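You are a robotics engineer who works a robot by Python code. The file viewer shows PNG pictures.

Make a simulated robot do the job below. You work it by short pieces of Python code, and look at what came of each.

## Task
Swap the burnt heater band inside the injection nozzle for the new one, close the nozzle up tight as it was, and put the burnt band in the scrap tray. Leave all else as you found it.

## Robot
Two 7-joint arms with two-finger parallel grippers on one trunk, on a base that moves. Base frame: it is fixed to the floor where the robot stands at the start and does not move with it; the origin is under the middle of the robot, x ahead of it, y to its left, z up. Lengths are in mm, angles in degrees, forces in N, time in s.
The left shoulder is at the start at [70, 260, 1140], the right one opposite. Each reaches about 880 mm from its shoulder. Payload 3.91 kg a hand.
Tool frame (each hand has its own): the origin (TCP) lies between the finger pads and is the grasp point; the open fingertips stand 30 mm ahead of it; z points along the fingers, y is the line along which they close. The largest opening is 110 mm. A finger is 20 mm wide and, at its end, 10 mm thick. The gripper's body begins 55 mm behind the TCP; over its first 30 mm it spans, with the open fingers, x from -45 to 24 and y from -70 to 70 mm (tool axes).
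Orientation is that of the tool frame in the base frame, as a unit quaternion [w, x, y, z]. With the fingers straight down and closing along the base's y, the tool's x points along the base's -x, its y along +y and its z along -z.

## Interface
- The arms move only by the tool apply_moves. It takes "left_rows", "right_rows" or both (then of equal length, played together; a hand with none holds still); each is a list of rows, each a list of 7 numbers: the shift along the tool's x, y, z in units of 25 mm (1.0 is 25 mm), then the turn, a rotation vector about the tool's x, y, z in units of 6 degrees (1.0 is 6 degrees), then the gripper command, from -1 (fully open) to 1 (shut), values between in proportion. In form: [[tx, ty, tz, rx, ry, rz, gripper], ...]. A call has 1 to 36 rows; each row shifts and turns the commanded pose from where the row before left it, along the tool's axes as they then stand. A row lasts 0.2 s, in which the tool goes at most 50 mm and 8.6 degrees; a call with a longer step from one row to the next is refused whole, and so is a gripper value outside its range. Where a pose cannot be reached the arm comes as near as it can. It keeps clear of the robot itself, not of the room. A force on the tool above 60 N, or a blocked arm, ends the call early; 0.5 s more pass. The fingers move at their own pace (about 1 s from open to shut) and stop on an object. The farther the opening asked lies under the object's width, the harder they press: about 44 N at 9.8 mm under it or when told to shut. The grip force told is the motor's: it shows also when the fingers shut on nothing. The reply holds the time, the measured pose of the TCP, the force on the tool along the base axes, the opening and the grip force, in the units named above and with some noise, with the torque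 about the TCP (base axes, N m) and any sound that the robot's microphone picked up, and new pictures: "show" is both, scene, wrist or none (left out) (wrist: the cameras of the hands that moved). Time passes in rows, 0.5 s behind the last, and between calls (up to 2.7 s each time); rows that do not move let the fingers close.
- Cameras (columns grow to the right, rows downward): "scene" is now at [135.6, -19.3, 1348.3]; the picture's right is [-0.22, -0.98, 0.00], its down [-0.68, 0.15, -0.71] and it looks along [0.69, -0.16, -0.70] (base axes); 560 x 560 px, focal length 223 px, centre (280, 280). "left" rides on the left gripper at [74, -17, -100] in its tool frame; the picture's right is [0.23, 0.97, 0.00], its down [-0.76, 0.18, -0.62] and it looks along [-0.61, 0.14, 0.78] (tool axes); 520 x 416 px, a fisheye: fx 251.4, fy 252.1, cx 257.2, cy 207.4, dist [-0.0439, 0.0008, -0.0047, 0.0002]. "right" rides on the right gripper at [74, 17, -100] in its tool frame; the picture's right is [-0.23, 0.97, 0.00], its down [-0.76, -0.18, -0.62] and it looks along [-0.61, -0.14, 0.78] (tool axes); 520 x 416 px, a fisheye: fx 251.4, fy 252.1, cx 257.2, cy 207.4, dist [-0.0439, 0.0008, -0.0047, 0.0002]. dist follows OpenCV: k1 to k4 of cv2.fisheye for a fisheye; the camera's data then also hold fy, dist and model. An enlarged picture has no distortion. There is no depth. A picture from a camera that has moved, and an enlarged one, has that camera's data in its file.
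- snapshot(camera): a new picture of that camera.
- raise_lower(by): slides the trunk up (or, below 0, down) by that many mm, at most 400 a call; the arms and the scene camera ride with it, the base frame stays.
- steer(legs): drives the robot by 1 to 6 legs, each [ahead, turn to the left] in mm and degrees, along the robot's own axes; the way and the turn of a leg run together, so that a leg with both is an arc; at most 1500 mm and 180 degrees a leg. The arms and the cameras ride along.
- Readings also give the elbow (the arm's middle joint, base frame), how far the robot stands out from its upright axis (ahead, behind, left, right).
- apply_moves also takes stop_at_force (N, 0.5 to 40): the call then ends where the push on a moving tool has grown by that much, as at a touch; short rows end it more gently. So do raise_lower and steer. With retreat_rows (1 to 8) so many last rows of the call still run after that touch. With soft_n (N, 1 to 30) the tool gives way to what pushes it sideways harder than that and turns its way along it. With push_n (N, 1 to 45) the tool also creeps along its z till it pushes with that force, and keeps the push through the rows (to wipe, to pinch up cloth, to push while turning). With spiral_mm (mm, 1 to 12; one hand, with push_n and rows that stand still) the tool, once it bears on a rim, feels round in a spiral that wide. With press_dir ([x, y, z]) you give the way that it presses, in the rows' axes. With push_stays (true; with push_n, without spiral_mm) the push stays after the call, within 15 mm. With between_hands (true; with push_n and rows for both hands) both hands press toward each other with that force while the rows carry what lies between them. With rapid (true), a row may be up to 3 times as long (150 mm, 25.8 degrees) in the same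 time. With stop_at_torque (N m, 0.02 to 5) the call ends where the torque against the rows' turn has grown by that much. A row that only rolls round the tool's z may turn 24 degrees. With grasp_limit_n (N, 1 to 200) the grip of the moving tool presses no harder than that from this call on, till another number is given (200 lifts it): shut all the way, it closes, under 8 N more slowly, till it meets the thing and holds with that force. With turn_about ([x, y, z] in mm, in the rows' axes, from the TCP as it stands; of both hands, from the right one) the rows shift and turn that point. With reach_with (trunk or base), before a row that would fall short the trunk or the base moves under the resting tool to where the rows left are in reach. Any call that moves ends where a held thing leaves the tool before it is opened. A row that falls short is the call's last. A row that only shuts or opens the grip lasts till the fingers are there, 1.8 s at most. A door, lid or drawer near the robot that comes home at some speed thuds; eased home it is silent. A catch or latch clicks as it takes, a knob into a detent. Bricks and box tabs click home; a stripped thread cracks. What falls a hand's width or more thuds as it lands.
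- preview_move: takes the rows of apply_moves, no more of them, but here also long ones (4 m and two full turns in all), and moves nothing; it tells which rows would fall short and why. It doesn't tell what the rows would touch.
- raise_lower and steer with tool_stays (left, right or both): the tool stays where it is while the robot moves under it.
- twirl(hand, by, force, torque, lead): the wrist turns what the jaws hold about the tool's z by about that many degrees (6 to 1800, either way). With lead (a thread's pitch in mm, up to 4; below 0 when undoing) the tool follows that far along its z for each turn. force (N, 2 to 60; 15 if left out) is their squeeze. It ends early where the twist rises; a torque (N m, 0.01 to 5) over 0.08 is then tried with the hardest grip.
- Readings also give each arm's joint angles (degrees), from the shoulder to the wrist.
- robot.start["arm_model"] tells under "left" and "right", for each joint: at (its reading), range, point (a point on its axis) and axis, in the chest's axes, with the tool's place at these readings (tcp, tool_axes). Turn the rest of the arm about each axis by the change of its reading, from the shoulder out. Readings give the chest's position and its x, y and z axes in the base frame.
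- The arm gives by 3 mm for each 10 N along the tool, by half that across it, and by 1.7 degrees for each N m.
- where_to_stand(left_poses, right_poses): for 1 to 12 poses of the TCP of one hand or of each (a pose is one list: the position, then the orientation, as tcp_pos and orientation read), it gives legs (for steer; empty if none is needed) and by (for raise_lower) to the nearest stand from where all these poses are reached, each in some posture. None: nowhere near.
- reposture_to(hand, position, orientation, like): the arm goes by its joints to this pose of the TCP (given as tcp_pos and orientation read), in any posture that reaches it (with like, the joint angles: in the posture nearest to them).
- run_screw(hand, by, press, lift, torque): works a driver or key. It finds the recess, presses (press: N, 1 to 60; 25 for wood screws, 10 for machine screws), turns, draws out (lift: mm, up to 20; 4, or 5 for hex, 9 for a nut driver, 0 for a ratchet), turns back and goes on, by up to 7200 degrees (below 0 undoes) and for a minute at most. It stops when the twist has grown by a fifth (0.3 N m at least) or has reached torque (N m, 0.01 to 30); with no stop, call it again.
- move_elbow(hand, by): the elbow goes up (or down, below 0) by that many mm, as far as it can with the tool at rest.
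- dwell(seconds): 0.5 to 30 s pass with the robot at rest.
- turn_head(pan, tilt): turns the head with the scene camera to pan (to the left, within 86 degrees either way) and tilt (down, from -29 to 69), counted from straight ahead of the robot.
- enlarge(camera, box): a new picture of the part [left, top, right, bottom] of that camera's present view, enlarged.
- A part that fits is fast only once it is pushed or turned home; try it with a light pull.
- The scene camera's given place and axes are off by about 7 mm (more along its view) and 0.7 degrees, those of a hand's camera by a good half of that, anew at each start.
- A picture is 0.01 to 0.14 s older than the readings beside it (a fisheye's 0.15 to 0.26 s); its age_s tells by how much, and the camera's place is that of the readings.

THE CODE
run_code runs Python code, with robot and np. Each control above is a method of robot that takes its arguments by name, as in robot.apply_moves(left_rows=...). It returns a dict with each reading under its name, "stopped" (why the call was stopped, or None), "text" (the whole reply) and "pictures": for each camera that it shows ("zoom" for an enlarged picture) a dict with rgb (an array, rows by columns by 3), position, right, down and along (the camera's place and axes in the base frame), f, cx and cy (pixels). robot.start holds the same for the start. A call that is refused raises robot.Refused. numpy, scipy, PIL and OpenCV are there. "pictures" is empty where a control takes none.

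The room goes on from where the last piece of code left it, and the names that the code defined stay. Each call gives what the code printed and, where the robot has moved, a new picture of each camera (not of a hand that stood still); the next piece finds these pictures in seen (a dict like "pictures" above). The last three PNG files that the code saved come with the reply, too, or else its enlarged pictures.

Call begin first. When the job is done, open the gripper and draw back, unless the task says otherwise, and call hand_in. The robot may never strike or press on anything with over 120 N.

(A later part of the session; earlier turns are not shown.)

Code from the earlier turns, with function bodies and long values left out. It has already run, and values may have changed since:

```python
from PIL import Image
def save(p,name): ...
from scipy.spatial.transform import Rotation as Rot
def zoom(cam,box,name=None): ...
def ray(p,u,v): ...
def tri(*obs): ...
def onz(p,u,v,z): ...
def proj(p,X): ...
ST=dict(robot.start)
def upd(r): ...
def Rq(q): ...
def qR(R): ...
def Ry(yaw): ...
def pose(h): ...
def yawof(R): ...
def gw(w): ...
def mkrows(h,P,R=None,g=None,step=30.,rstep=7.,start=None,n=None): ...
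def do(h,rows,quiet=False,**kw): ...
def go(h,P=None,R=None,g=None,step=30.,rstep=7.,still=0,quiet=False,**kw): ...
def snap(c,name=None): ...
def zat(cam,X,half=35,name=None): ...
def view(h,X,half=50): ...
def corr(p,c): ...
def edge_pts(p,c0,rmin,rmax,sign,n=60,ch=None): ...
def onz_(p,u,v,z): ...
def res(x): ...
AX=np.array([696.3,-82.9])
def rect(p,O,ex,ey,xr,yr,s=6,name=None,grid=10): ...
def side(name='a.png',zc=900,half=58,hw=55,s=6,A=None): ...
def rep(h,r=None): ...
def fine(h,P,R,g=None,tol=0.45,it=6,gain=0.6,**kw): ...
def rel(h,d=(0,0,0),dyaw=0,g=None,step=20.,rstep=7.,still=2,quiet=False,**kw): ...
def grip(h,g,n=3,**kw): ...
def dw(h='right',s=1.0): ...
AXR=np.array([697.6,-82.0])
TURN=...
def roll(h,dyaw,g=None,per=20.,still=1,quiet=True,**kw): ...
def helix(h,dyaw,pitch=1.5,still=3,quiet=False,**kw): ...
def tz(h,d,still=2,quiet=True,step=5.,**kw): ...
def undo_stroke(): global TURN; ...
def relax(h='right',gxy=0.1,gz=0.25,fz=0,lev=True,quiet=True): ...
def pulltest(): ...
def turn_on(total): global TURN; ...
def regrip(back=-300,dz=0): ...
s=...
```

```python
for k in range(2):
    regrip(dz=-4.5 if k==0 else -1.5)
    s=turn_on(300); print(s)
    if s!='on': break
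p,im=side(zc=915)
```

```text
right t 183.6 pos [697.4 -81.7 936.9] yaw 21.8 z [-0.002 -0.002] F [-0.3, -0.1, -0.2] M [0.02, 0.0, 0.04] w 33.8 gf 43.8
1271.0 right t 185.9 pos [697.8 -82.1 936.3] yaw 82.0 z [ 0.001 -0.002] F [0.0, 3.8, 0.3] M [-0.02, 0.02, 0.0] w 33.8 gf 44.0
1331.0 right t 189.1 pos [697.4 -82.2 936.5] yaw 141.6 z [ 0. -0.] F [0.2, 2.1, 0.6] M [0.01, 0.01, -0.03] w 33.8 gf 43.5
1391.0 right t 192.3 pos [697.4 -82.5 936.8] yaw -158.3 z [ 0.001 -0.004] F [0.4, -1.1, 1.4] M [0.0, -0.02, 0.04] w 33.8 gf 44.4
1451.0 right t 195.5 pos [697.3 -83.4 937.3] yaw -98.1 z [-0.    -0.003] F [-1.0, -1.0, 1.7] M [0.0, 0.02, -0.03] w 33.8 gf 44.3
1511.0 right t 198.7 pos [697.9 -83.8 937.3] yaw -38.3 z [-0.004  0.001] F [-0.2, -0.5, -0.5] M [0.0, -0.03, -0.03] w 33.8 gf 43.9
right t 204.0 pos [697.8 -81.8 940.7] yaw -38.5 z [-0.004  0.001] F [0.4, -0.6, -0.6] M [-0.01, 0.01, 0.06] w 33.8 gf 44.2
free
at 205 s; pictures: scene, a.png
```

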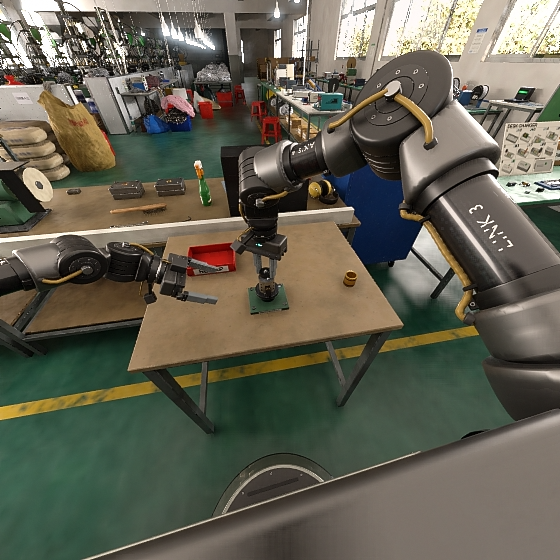

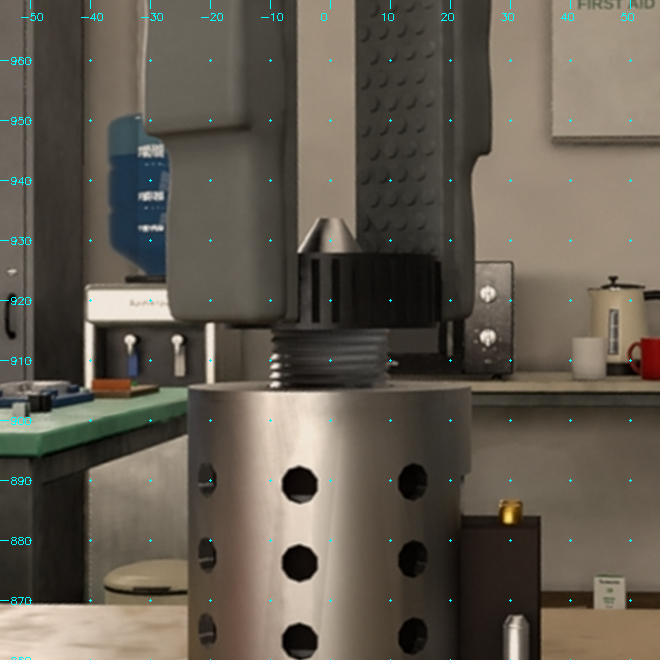

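```python
r=tz('right',30,step=3,quiet=False,stop_at_force=8)
if not r['stopped']:
    tz('right',20,step=10)
    roll('right',-231.6)
    p,im=side(zc=940); rep('right')
    NUTHELD=view('right',pose('right')[0]+[0,0,-15],55); save(NUTHELD,'b.png')
```

```text
right t 206.7 pos [696.1 -81.2 957.9] yaw -38.5 z [-0.003  0.003] F [-1.8, -0.4, 2.1] M [-0.05, 0.1, -0.01] w 0.2 gf 33.6
   >> stopped in row 9 (right hand): the force on the tool changed by as much as was asked; the commanded pose now lies on the row's line, as far along as the tool got
at 207 s; pictures: scene, right
```

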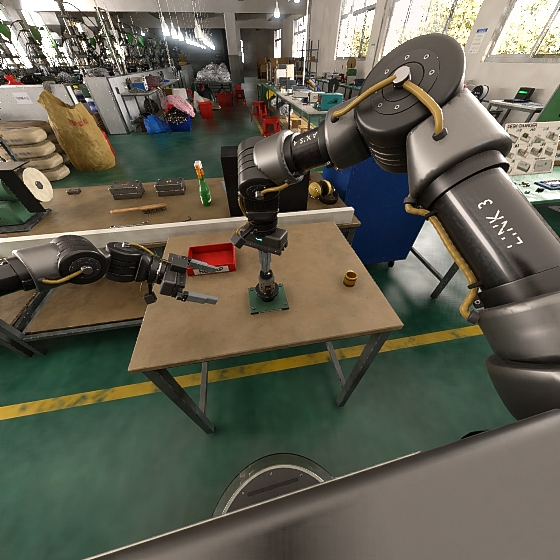

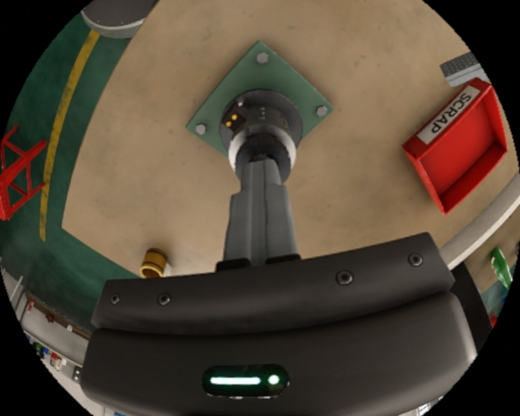

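```python
p,im=side(zc=915); rep('right')
zoom('scene',[246,255,286,295],'b.png');
```

```text
right t 207.2 pos [696.1 -81.2 957.9] yaw -38.5 z [-0.003  0.003] F [0.3, 0.6, 2.2] M [-0.02, 0.01, -0.03] w 0.2 gf 33.9
at 207 s; pictures: scene, a.png, b.png
```

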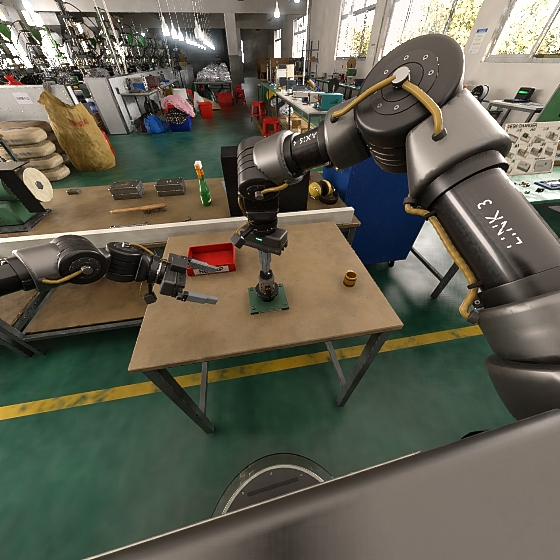

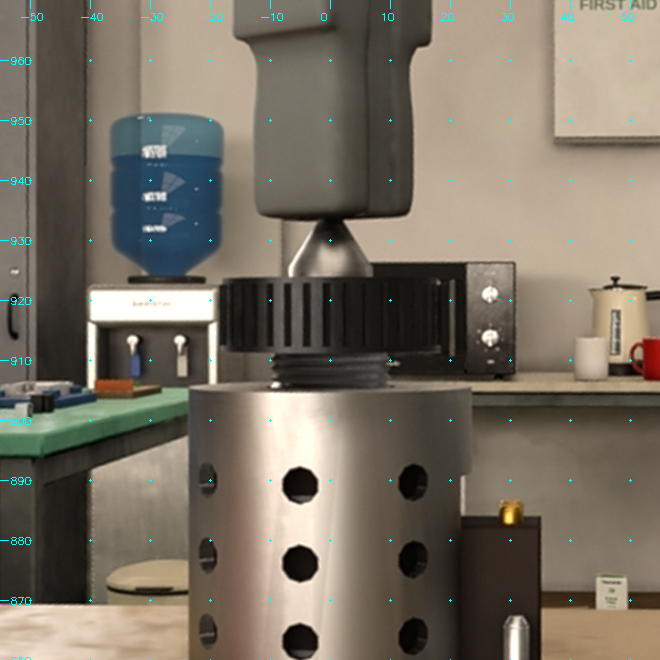

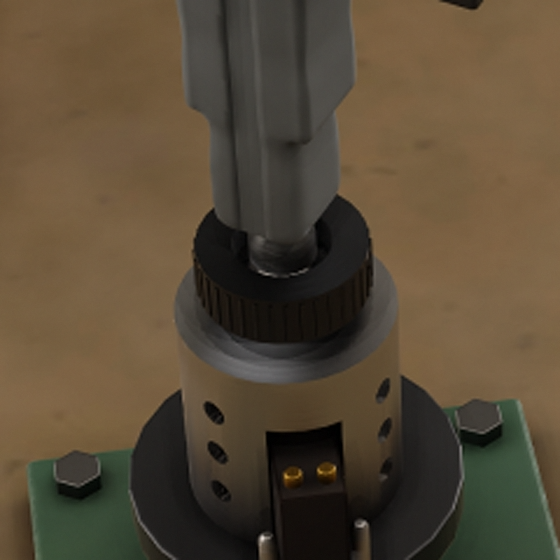

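```python
tz('right',5,quiet=False)
grip('right',gw(50),n=2)
roll('right',-231.6,still=3,quiet=False)
go('right',[*AXR,955],Ry(90),still=2)
go('right',[*AXR,932.5],Ry(90),step=5,still=3,stop_at_force=6)
grip('right',1,n=3,grasp_limit_n=25); dw()
p,im=side(zc=915)
save(view('right',[*AX,920],50),'b.png')
```

```text
right t 207.9 pos [696.1 -83.  962. ] yaw -38.5 z [-0.004  0.001] F [-0.5, 0.9, -0.6] M [-0.03, 0.02, 0.0] w 0.2 gf 33.8
right t 209.1 pos [696.9 -82.2 961.8] yaw -38.5 z [-0.004  0.001] F [-0.2, 0.4, 0.4] M [0.03, -0.01, 0.0] w 49.9 gf 0.0
right t 212.2 pos [696.8 -82.7 961.8] yaw 90.1 z [-0.     0.006] F [-0.5, -0.1, 0.0] M [0.01, -0.05, 0.0] w 49.9 gf 0.1
right t 212.9 pos [698.3 -82.7 957.1] yaw 90.1 z [-0.001 -0.004] F [0.2, 0.7, -0.1] M [0.03, 0.02, -0.01] w 49.9 gf 0.0
right t 214.7 pos [696.3 -82.3 931.5] yaw 90.1 z [-0.003 -0.003] F [0.9, 0.4, -0.1] M [0.0, -0.01, 0.0] w 49.9 gf 0.0
right t 216.3 pos [695.9 -82.3 931.7] yaw 89.8 z [0.    0.006] F [-0.5, 0.8, 0.6] M [0.0, -0.03, 0.03] w 35.0 gf 26.1
right t 217.3 pos [695.9 -82.3 931.7] yaw 89.8 z [0.    0.006] F [-0.6, -0.7, 0.4] M [0.04, -0.01, -0.03] w 35.0 gf 26.0
at 218 s; pictures: scene, right, a.png, b.png
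```

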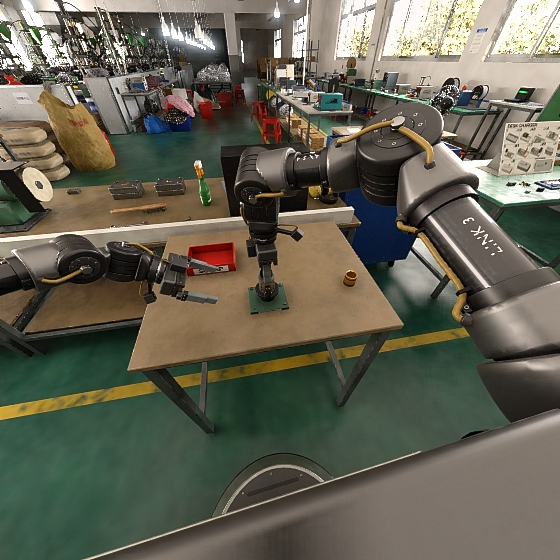

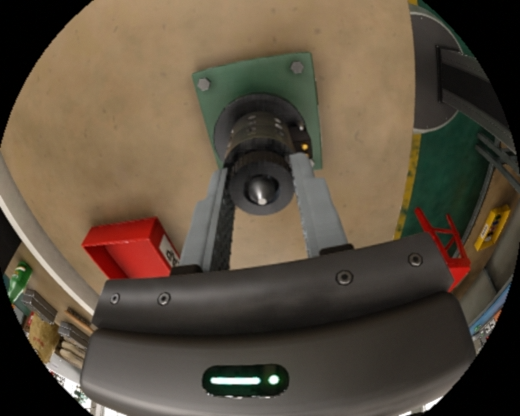

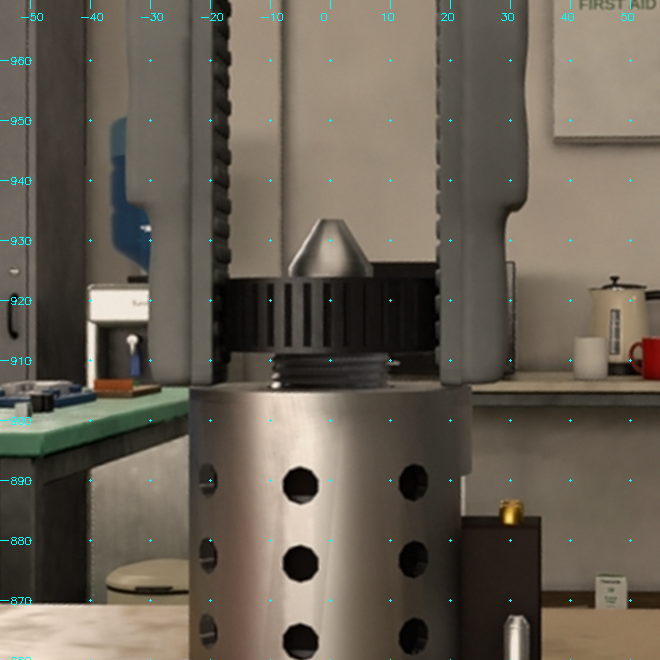

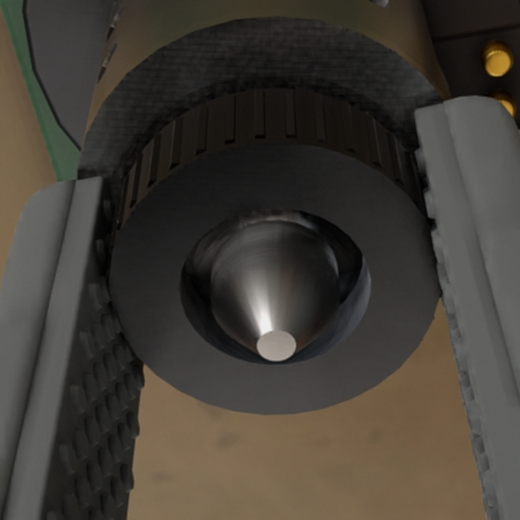

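```python
ims=[]
for i in range(6):
    r=tz('right',2,still=3,quiet=False)
    p,im=side(name=None,zc=915); ims.append(im[130:420,160:500])
    if ST['right_force'][2]<-5 or r['stopped']: break
while len(ims)<6: ims.append(np.zeros_like(ims[0]))
Image.fromarray(np.vstack([np.hstack(ims[:3]),np.hstack(ims[3:])])).save('a.png')
```

```text
right t 218.7 pos [697.5 -81.1 933.4] yaw 89.8 z [0.    0.006] F [0.2, -0.1, -0.5] M [-0.04, -0.02, 0.0] w 35.0 gf 25.0
right t 220.1 pos [697.8 -81.6 934.5] yaw 89.8 z [0.    0.006] F [-0.6, -0.1, 0.0] M [-0.02, 0.03, -0.02] w 35.0 gf 25.7
right t 221.5 pos [697.3 -80.9 936.1] yaw 89.8 z [0.001 0.004] F [-0.6, -0.4, 0.3] M [0.02, 0.02, 0.03] w 35.0 gf 25.1
right t 222.9 pos [697.3 -82.1 938.4] yaw 89.9 z [0.    0.006] F [-0.6, -0.2, -0.8] M [-0.01, 0.0, 0.03] w 35.0 gf 25.7
right t 224.3 pos [697.3 -79.8 940. ] yaw 89.9 z [0.    0.006] F [0.6, 0.0, -0.9] M [0.0, 0.01, 0.03] w 35.0 gf 26.1
right t 225.7 pos [697.5 -81.8 942.7] yaw 89.9 z [0.    0.006] F [-0.8, 0.2, -0.7] M [0.0, 0.02, -0.02] w 35.0 gf 25.4
at 226 s; pictures: scene, right, a.png
```

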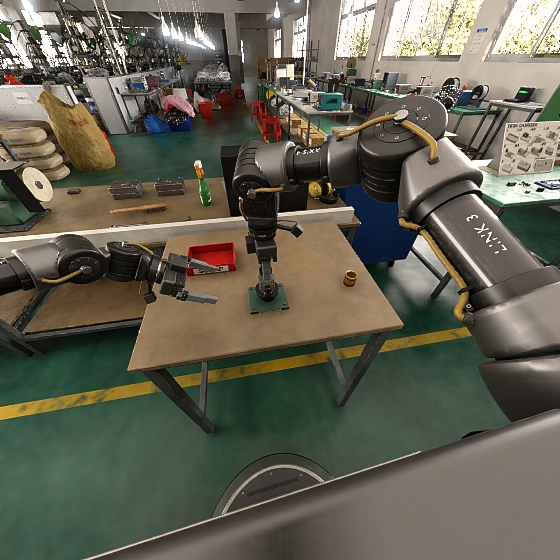

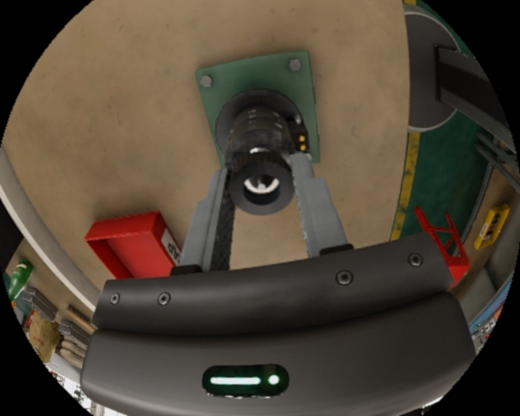

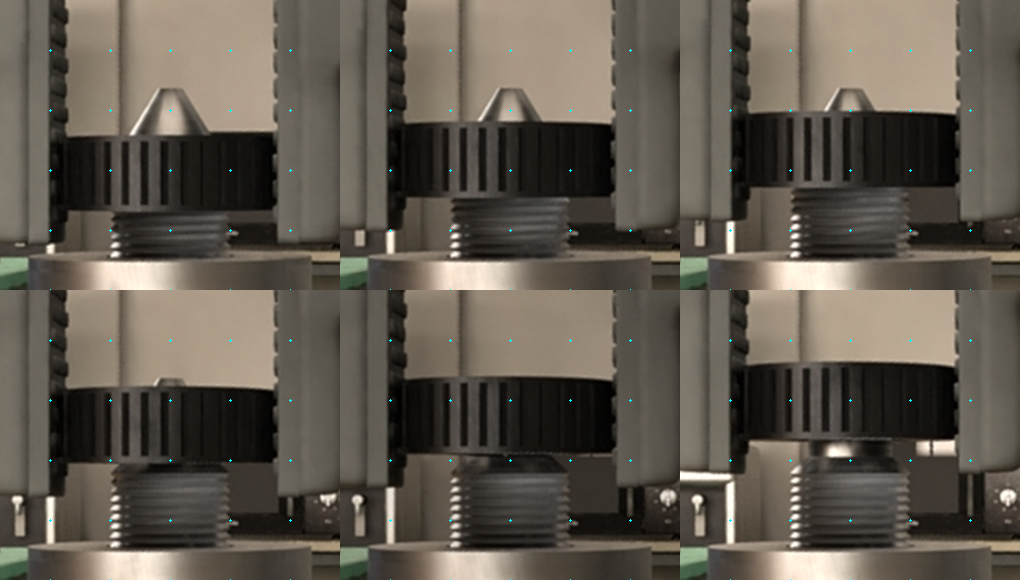

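```python
ims=[]
for i in range(6):
    r=tz('right',2.5,still=3,quiet=False)
    p,im=side(name=None,zc=925); ims.append(im[100:390,160:500])
    if ST['right_force'][2]<-4 or r['stopped'] or ST['right_gripper_width']<33: break
while len(ims)<6: ims.append(np.zeros_like(ims[0]))
Image.fromarray(np.vstack([np.hstack(ims[:3]),np.hstack(ims[3:])])).save('a.png')
save(view('right',pose('right')[0]+[0,0,-12],50),'b.png')
```

```text
right t 227.1 pos [697.1 -80.2 945.6] yaw 89.9 z [0.    0.006] F [0.9, 0.3, -0.5] M [-0.01, 0.02, -0.01] w 35.0 gf 25.5
right t 228.5 pos [697.1 -80.8 946.5] yaw 89.9 z [0.    0.006] F [-0.3, -0.3, -1.1] M [0.02, 0.02, 0.01] w 35.0 gf 25.8
right t 229.9 pos [697.6 -79.9 949.9] yaw 89.9 z [0.    0.006] F [-0.9, -0.5, -0.3] M [-0.02, 0.01, 0.01] w 35.0 gf 25.6
right t 231.3 pos [698.  -81.2 952.5] yaw 89.9 z [0.    0.006] F [1.0, 0.3, -0.5] M [0.0, -0.01, -0.01] w 35.0 gf 25.8
right t 232.7 pos [697.4 -81.5 955.4] yaw 89.8 z [0.    0.006] F [0.4, 0.2, -0.9] M [0.01, -0.01, -0.01] w 35.0 gf 26.1
right t 234.1 pos [698.1 -81.5 957.7] yaw 89.9 z [-0.001  0.004] F [-1.1, 0.5, -1.4] M [0.0, 0.01, -0.02] w 35.0 gf 26.1
at 235 s; pictures: scene, right, a.png, b.png
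```

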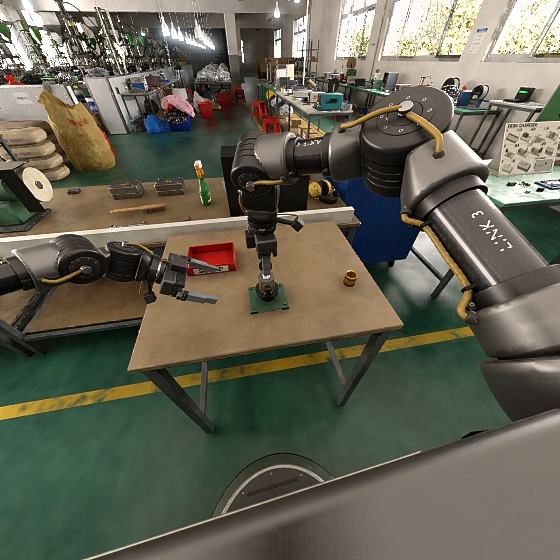

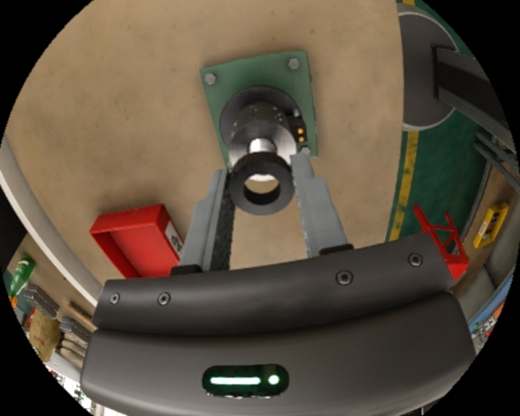

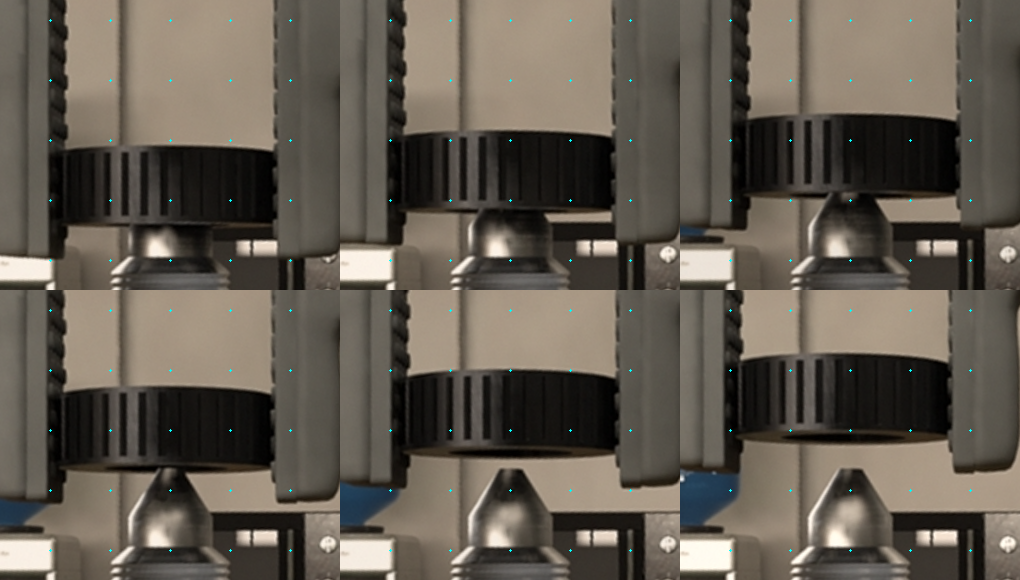

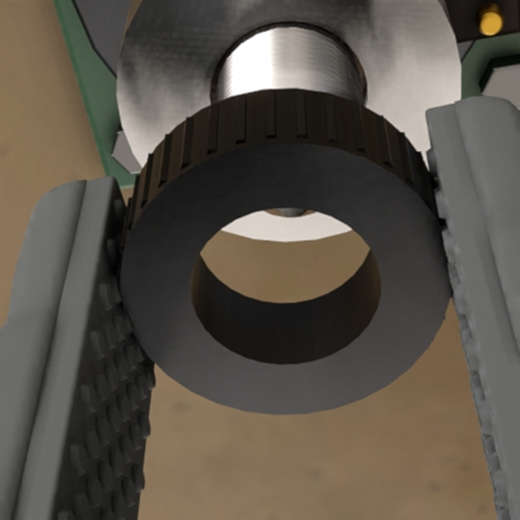

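```python
NUTP=np.array([625.,-240.])
tz('right',25,step=8)
go('right',[*NUTP,980],Ry(90),step=20,still=1)
go('right',[*NUTP,845],Ry(90),step=20,still=2)
r=tz('right',-24,step=1.5,stop_at_force=3,quiet=False)
save(view('right',pose('right')[0]+[0,0,-12],50),'b.png')
```

```text
right t 238.4 pos [ 625.4 -240.6  979.5] yaw 89.8 z [-0.    -0.006] F [0.2, -0.2, -1.2] M [0.0, 0.0, -0.01] w 35.0 gf 25.8
right t 240.4 pos [ 623.9 -240.7  844.7] yaw 89.8 z [0.001 0.004] F [-0.7, 0.3, -1.3] M [0.01, -0.02, 0.01] w 35.0 gf 25.6
right t 243.6 pos [ 626.  -239.   829.9] yaw 89.8 z [0.001 0.004] F [0.0, 0.3, 1.2] M [-0.01, -0.02, 0.01] w 35.0 gf 25.1
   >> stopped in row 13 (right hand): the force on the tool changed by as much as was asked; the commanded pose now lies on the row's line, as far along as the tool got
at 244 s; pictures: scene, right, b.png
```

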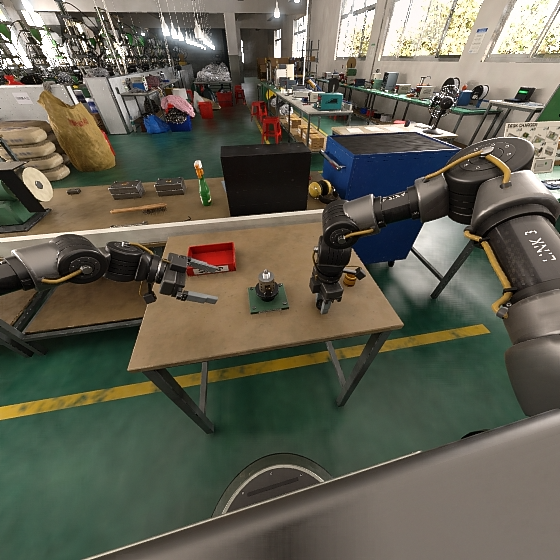

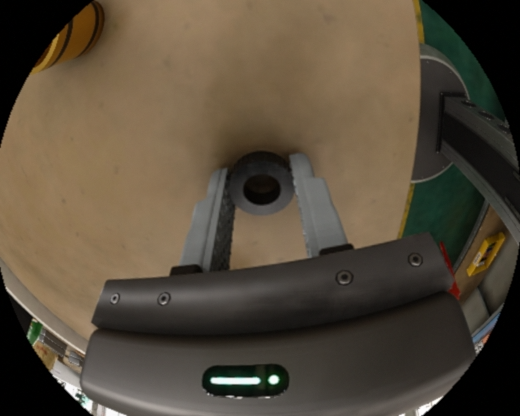

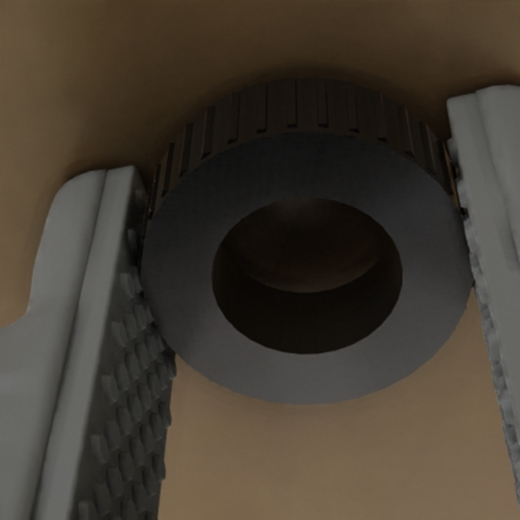

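```python
tz('right',0.6)
grip('right',1,n=5,grasp_limit_n=1)
grip('right',gw(39),n=3)
grip('right',gw(52),n=2)
save(view('right',pose('right')[0]+[0,0,-15],50),'b.png')
tz('right',40,step=10)
NUTV=view('right',[*NUTP,812],45); save(NUTV,'c.png')
go('right',[*NUTP,990],Ry(90),step=30,still=0)
go('right',[*AXR,990],Ry(5),g=gw(66),step=30,still=3)
SH0=view('right',[*AX,895],55); save(SH0,'a.png'); print(ST['right_joint angles'])
```

```text
right t 245.5 pos [ 626.  -239.7  830.8] yaw 89.8 z [0.    0.006] F [0.7, 0.4, -0.8] M [0.02, 0.03, -0.01] w 35.6 gf 5.0
right t 246.8 pos [ 625.7 -239.8  830.5] yaw 89.8 z [0.    0.006] F [0.0, 0.5, 0.7] M [0.01, 0.02, 0.03] w 38.2 gf 0.0
right t 247.6 pos [ 625.9 -239.8  830.3] yaw 89.8 z [0.    0.006] F [0.0, 0.3, 0.6] M [-0.03, -0.03, 0.03] w 52.4 gf 0.1
right t 250.4 pos [ 622.8 -238.8  991.9] yaw 90.5 z [ 0. -0.] F [-0.2, -0.7, -0.6] M [-0.03, -0.01, -0.03] w 52.4 gf 0.0
right t 253.7 pos [698.4 -83.2 989.6] yaw 4.6 z [-0.002  0.002] F [0.6, 0.0, -0.4] M [-0.01, 0.03, 0.04] w 66.1 gf 0.0
[114.0, 2.8, -115.3, 70.6, -75.4, 30.6, 151.7]
at 254 s; pictures: scene, right, b.png, c.png, a.png
```

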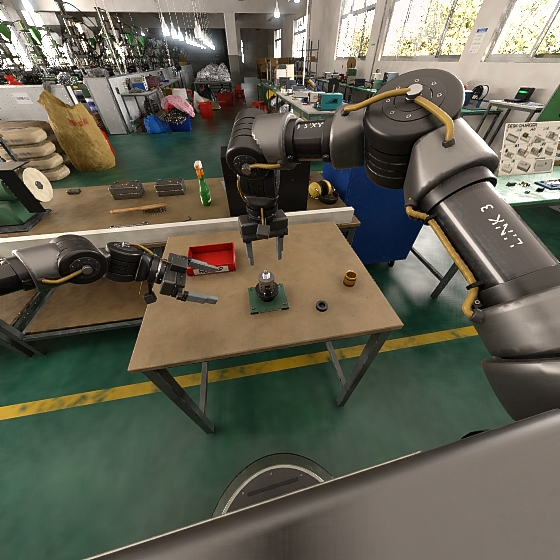

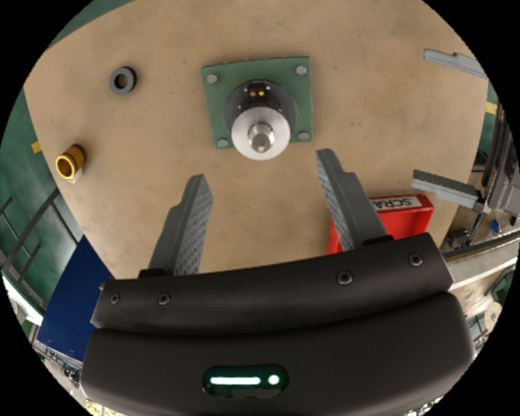

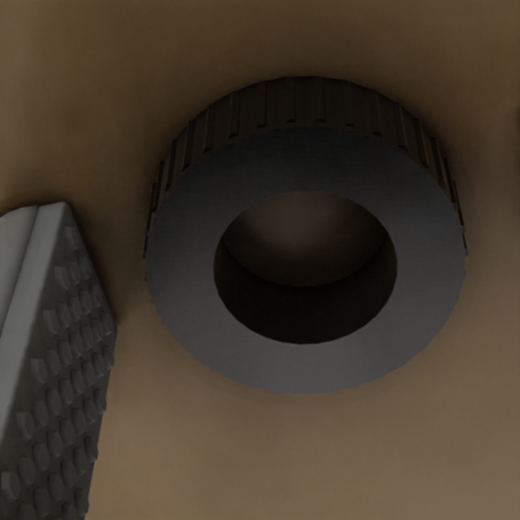

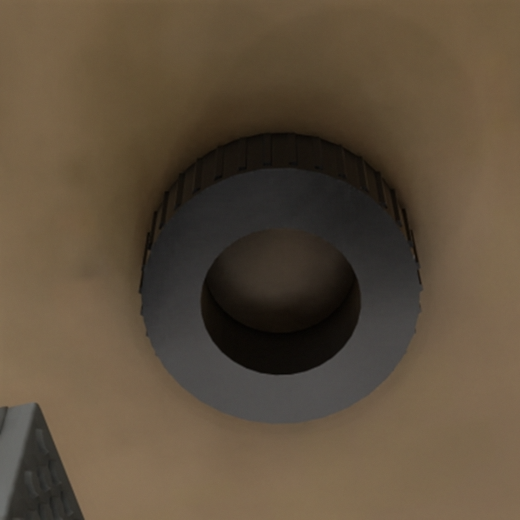

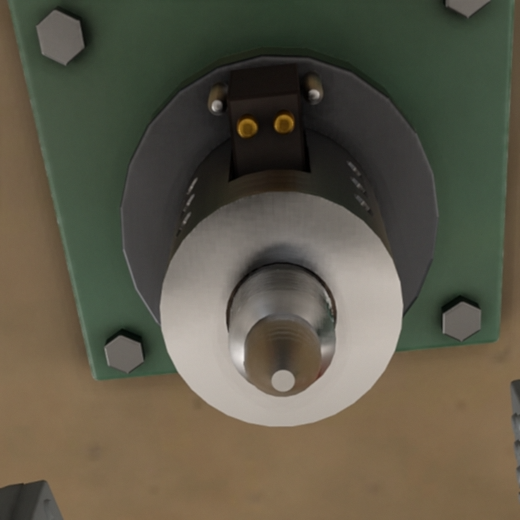

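```python
go('right',[*AXR,945],Ry(5),step=15,still=2)
go('right',[*AXR,897],Ry(5),step=5,still=3,stop_at_force=6)
grip('right',1,n=3,grasp_limit_n=20); dw()
p,im=side(zc=900)
SHG=view('right',[*AX,895],70); save(SHG,'b.png')
```

```text
right t 254.9 pos [699.6 -81.3 945. ] yaw 5.3 z [0.006 0.   ] F [0.5, -1.0, -0.4] M [0.04, 0.03, 0.05] w 66.1 gf 0.2
right t 257.7 pos [697.3 -82.7 897.9] yaw 4.7 z [-0.006 -0.   ] F [-0.1, 0.1, 0.8] M [-0.02, 0.03, 0.0] w 66.1 gf 0.1
right t 259.9 pos [697.6 -82.8 897.6] yaw 4.7 z [-0.008 -0.002] F [0.3, 0.0, 0.9] M [0.0, 0.02, 0.0] w 46.0 gf 17.1
right t 260.9 pos [697.7 -82.8 897.7] yaw 4.7 z [-0.008 -0.   ] F [0.6, 0.1, 0.1] M [0.02, 0.05, 0.04] w 46.0 gf 16.8
at 261 s; pictures: scene, right, a.png, b.png
```

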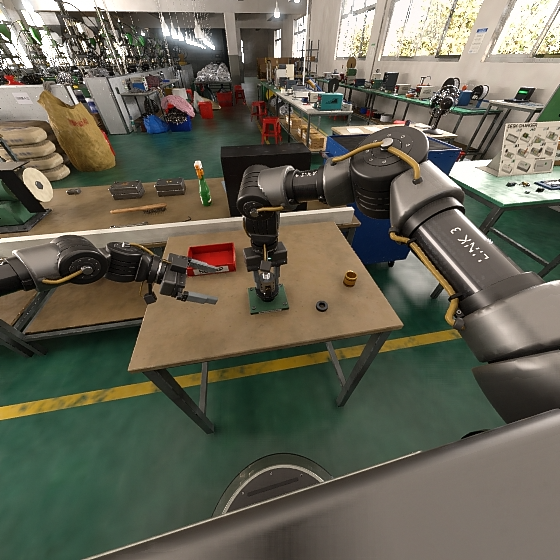

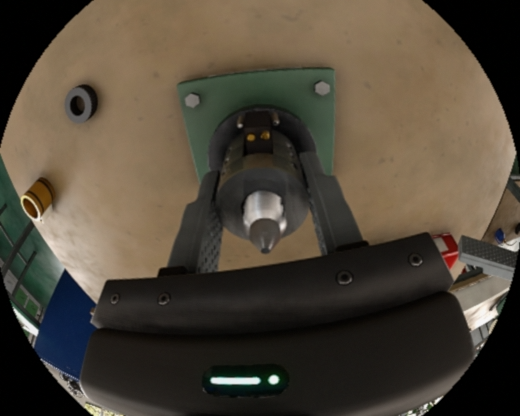

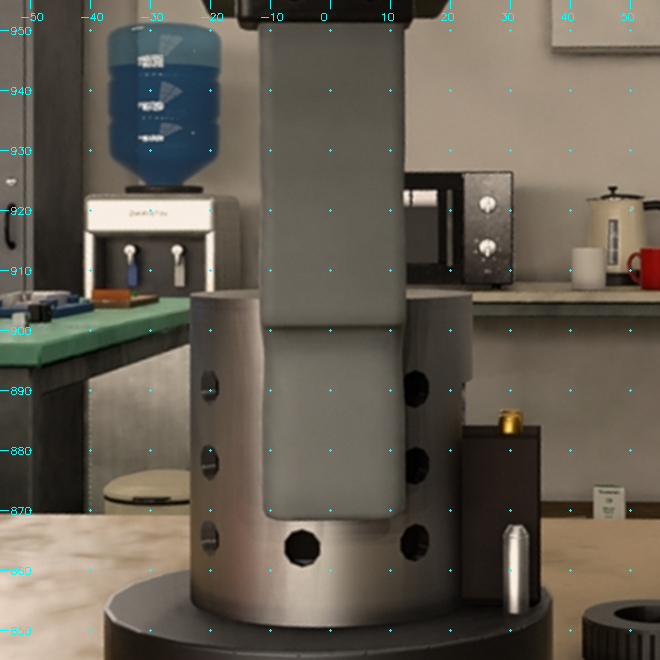

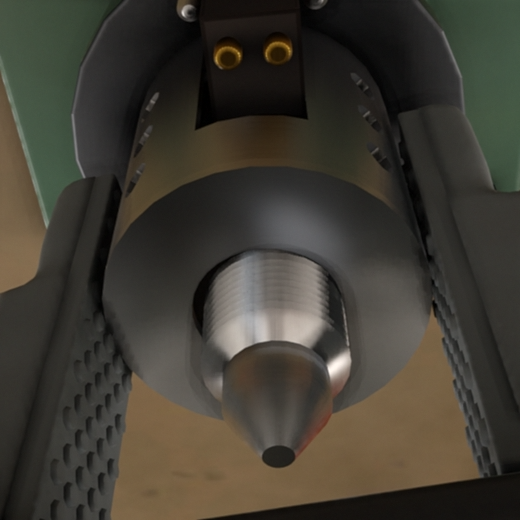

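```python
ims=[];SHREF=[]
for d in (6,14,20,22,26):
    r=rel('right',[0,0,d],step=2.5,still=2,stop_at_force=7)
    p,im=side(name=None,zc=910,half=64,hw=62,s=4); ims.append(im[:,70:430]); SHREF.append(view('right',pose('right')[0]+[0,0,-10],70))
    if r['stopped'] or ST['right_gripper_width']<44: break
Image.fromarray(np.hstack(ims)).save('a.png')
```

```text
right t 262.5 pos [698.  -82.4 903.3] yaw 4.7 z [-0.008 -0.002] F [0.1, -0.3, -1.5] M [-0.03, -0.01, -0.04] w 46.0 gf 16.7
right t 264.8 pos [698.3 -81.6 916.6] yaw 4.7 z [-0.008 -0.   ] F [0.5, -0.3, -0.6] M [-0.03, 0.02, 0.01] w 46.0 gf 16.5
right t 267.5 pos [697.9 -84.9 936.2] yaw 4.7 z [-0.008 -0.002] F [0.1, 0.7, -1.1] M [0.0, -0.03, 0.01] w 46.0 gf 16.5
right t 270.4 pos [699.  -83.7 959. ] yaw 4.7 z [-0.008 -0.002] F [-0.2, -0.3, -0.8] M [0.03, 0.01, -0.02] w 46.0 gf 17.1
right t 273.7 pos [698.1 -83.4 984.1] yaw 4.7 z [-0.008 -0.   ] F [-0.2, 0.8, -1.0] M [0.01, 0.0, 0.02] w 46.0 gf 17.1
at 274 s; pictures: scene, right, a.png
```

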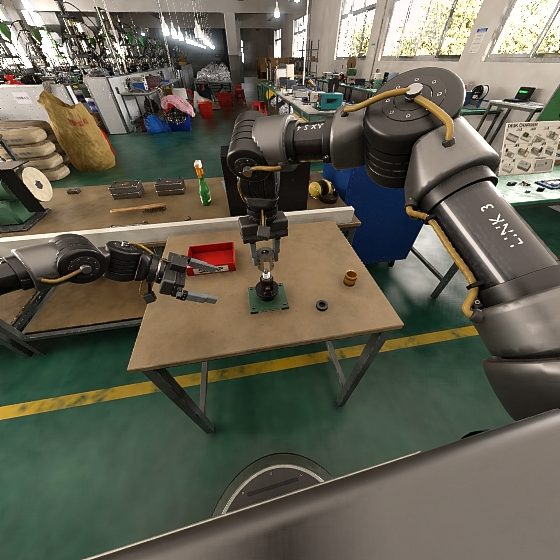

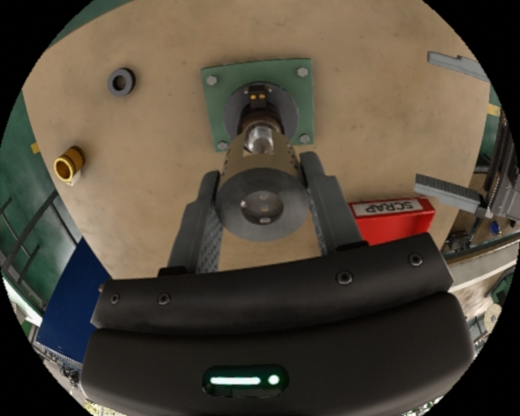

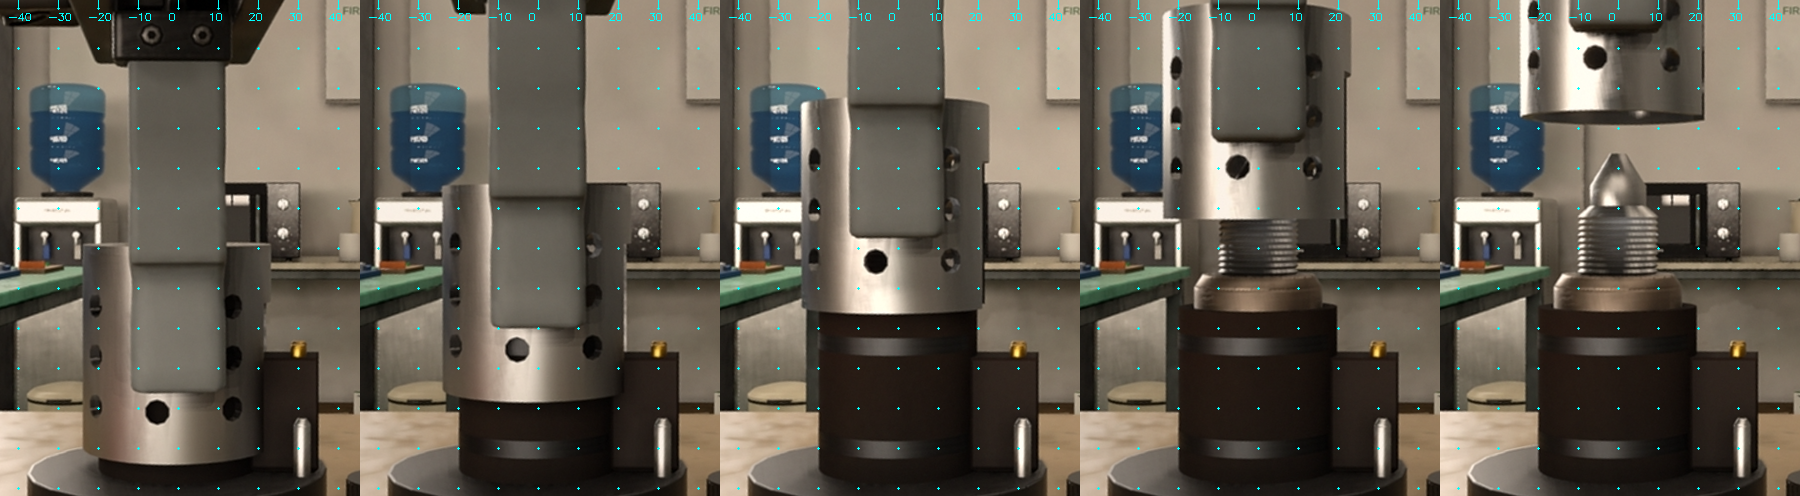

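```python
SHP=np.array([775.,-240.])
rel('right',[0,0,15],still=0)
go('right',[*SHP,1000],Ry(5),step=20,still=1)
go('right',[*SHP,860],Ry(5),step=20,still=2)
r=tz('right',-22,step=1.5,stop_at_force=3,quiet=False)
SHT=view('right',pose('right')[0]+[0,0,-2],70); save(SHT,'b.png')
print(ST['right_joint angles'])
```

```text
right t 274.8 pos [697.4 -82.4 999.7] yaw 4.7 z [-0.006 -0.   ] F [-0.6, 0.1, -1.3] M [-0.03, -0.01, -0.02] w 46.0 gf 17.5
right t 277.3 pos [ 776.5 -242.3 1003.6] yaw 5.3 z [ 0.012 -0.001] F [0.9, 0.5, -0.8] M [-0.04, 0.02, 0.01] w 46.0 gf 17.2
right t 279.4 pos [ 773.4 -239.1  856.4] yaw 4.8 z [-0.004 -0.   ] F [-0.2, -0.2, -1.7] M [-0.04, 0.01, -0.03] w 46.0 gf 16.8
right t 281.8 pos [ 773.  -239.5  848.5] yaw 4.8 z [-0.004 -0.002] F [-0.3, 0.0, -0.6] M [-0.01, 0.02, -0.01] w 46.0 gf 17.6
   >> stopped in row 9 (right hand): the force on the tool changed by as much as was asked; the commanded pose now lies on the row's line, as far along as the tool got
[99.2, 10.5, -129.9, 52.2, -63.8, 30.0, 130.7]
at 282 s; pictures: scene, right, b.png
```

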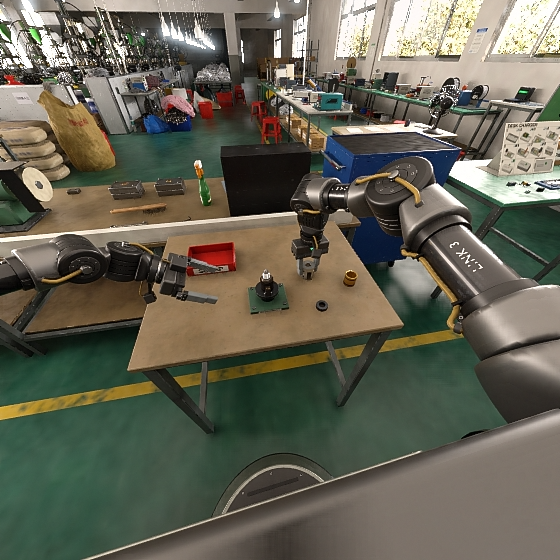

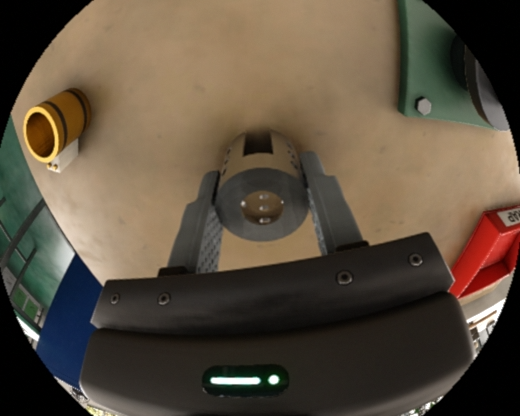

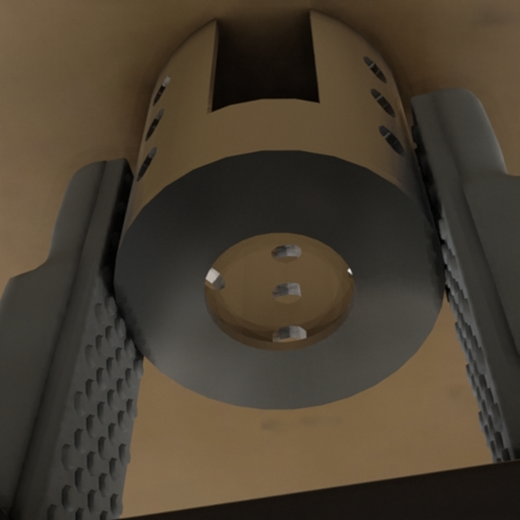

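```python
tz('right',-0.6,still=3,quiet=False)
grip('right',gw(50),n=2); grip('right',gw(64),n=2)
SHT2=view('right',pose('right')[0]+[0,0,-2],70); SHPOSE=pose('right')
rel('right',[0,0,60],step=10,still=2)
SHV=view('right',[*SHP,840],50); save(SHV,'c.png')
go('right',[*SHP,990],Ry(5),step=30,still=0)
go('right',[*AXR,985],Ry(-2.8),g=gw(58),step=25,still=3)
OB0=view('right',[*AX,885],55)
go('right',[*AXR,945],Ry(-2.8),step=10,still=2)
go('right',[*AXR,892],Ry(-2.8),step=5,still=3,stop_at_force=6)
OB1=view('right',[*AX,885],75)
grip('right',1,n=3,grasp_limit_n=18); dw()
p,im=side(zc=900)
OBG=view('right',[*AX,885],75); save(OBG,'b.png');print(ST['right_joint angles'])
```

```text
right t 282.7 pos [ 773.2 -239.5  848.2] yaw 4.8 z [-0.004 -0.   ] F [-0.3, 0.2, -1.0] M [0.01, 0.01, 0.01] w 46.0 gf 17.1
right t 283.9 pos [ 773.3 -239.   847.3] yaw 4.8 z [-0.006 -0.   ] F [-0.1, 0.0, 0.4] M [0.02, 0.01, 0.02] w 49.5 gf 0.1
right t 284.7 pos [ 772.2 -238.7  847.3] yaw 4.8 z [-0.006 -0.   ] F [0.6, 0.7, 0.2] M [-0.01, 0.05, -0.01] w 63.7 gf 0.1
right t 286.4 pos [ 772.1 -238.3  908.3] yaw 4.8 z [-0.006 -0.   ] F [-1.1, 0.0, -0.4] M [0.01, -0.01, 0.01] w 63.7 gf 0.0
right t 287.5 pos [ 776.6 -239.2  989.9] yaw 4.8 z [-0.006 -0.   ] F [0.4, -0.2, 0.8] M [-0.02, 0.04, 0.02] w 63.7 gf 0.0
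right t 289.7 pos [696.4 -84.7 981.7] yaw -2.3 z [ 0.004 -0.002] F [0.0, -0.7, -0.3] M [-0.01, 0.02, 0.0] w 58.0 gf 0.0
right t 291.0 pos [696.2 -81.4 946. ] yaw -2.9 z [ 0.002 -0.002] F [0.0, 0.4, -0.8] M [0.01, 0.03, 0.01] w 58.0 gf 0.1
right t 294.0 pos [697.2 -80.  892.2] yaw -3.0 z [0.002 0.006] F [0.2, -0.3, 0.6] M [-0.02, 0.01, 0.01] w 58.0 gf 0.0
right t 296.0 pos [697.8 -80.9 893.8] yaw -2.9 z [ 0.002 -0.   ] F [0.2, -3.7, 0.4] M [-0.06, 0.02, -0.02] w 39.4 gf 17.6
right t 297.0 pos [697.8 -80.9 893.8] yaw -2.9 z [ 0.002 -0.   ] F [2.3, -3.7, 1.2] M [-0.05, 0.02, -0.03] w 39.4 gf 17.3
[105.2, 3.2, -118.4, 73.3, -67.7, 22.2, 163.6]
at 298 s; pictures: scene, right, c.png, a.png, b.png
```

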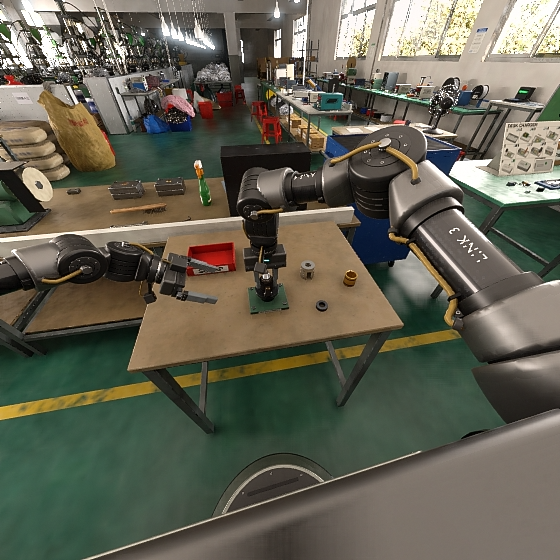

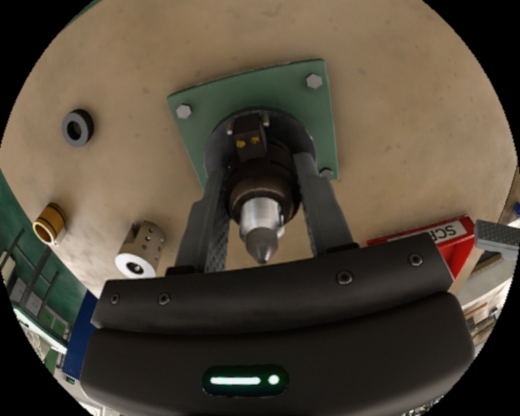

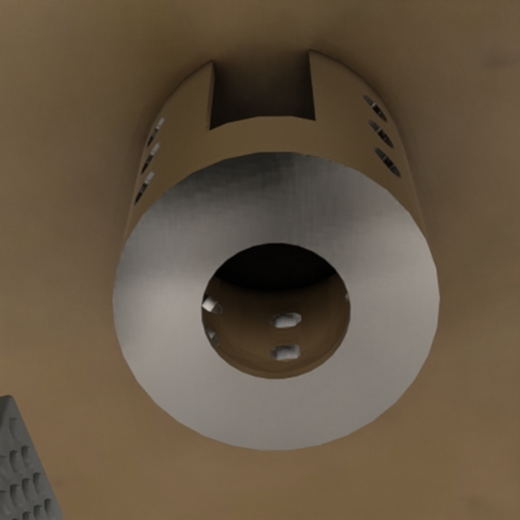

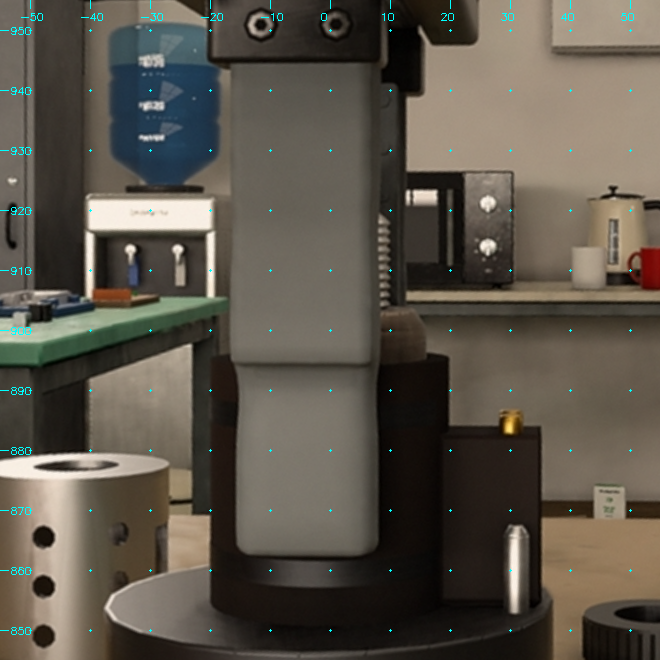

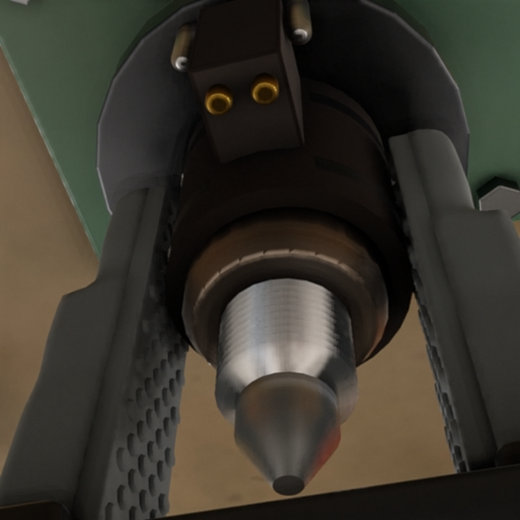

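```python
rel('right',[0.1,-0.7,0],still=3)
ims=[];OBREF=[]
for d in (4,12,18,18,18,20):
    r=rel('right',[0,0,d],step=2.5,still=3,stop_at_force=8)
    p,im=side(name=None,zc=910,half=64,hw=62,s=4); ims.append(im[:,110:410]); OBREF.append(view('right',pose('right')[0]+[0,0,-10],75))
    if r['stopped'] or ST['right_gripper_width']<37: break
Image.fromarray(np.hstack(ims)).save('a.png')
```

```text
right t 298.4 pos [697.9 -80.9 893.8] yaw -2.9 z [0. 0.] F [-0.8, -3.4, 1.0] M [-0.02, -0.01, -0.02] w 39.4 gf 17.1
right t 299.6 pos [697.9 -81.1 896.3] yaw -2.9 z [0. 0.] F [-0.7, -2.3, -2.2] M [-0.07, -0.01, 0.0] w 39.4 gf 17.0
right t 301.9 pos [699.5 -81.7 907. ] yaw -2.9 z [-0.002  0.002] F [-4.0, -2.7, -2.0] M [-0.06, 0.06, -0.02] w 39.4 gf 17.0
right t 304.8 pos [698.8 -82.7 925.5] yaw -2.9 z [-0.002  0.002] F [-2.4, -1.5, -1.4] M [-0.07, 0.06, -0.02] w 39.4 gf 17.6
right t 307.7 pos [698.2 -82.7 942.5] yaw -2.9 z [0.004 0.002] F [0.5, -0.9, -0.7] M [-0.04, 0.0, -0.02] w 39.4 gf 16.7
right t 310.6 pos [699.2 -80.9 961. ] yaw -2.9 z [0.002 0.002] F [0.2, -1.1, -0.9] M [0.0, -0.02, 0.03] w 39.4 gf 17.4
right t 313.5 pos [699.1 -81.7 981.4] yaw -2.9 z [0.002 0.002] F [0.3, 0.3, -1.1] M [0.0, 0.0, 0.02] w 39.4 gf 17.0
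at 314 s; pictures: scene, right, a.png
```

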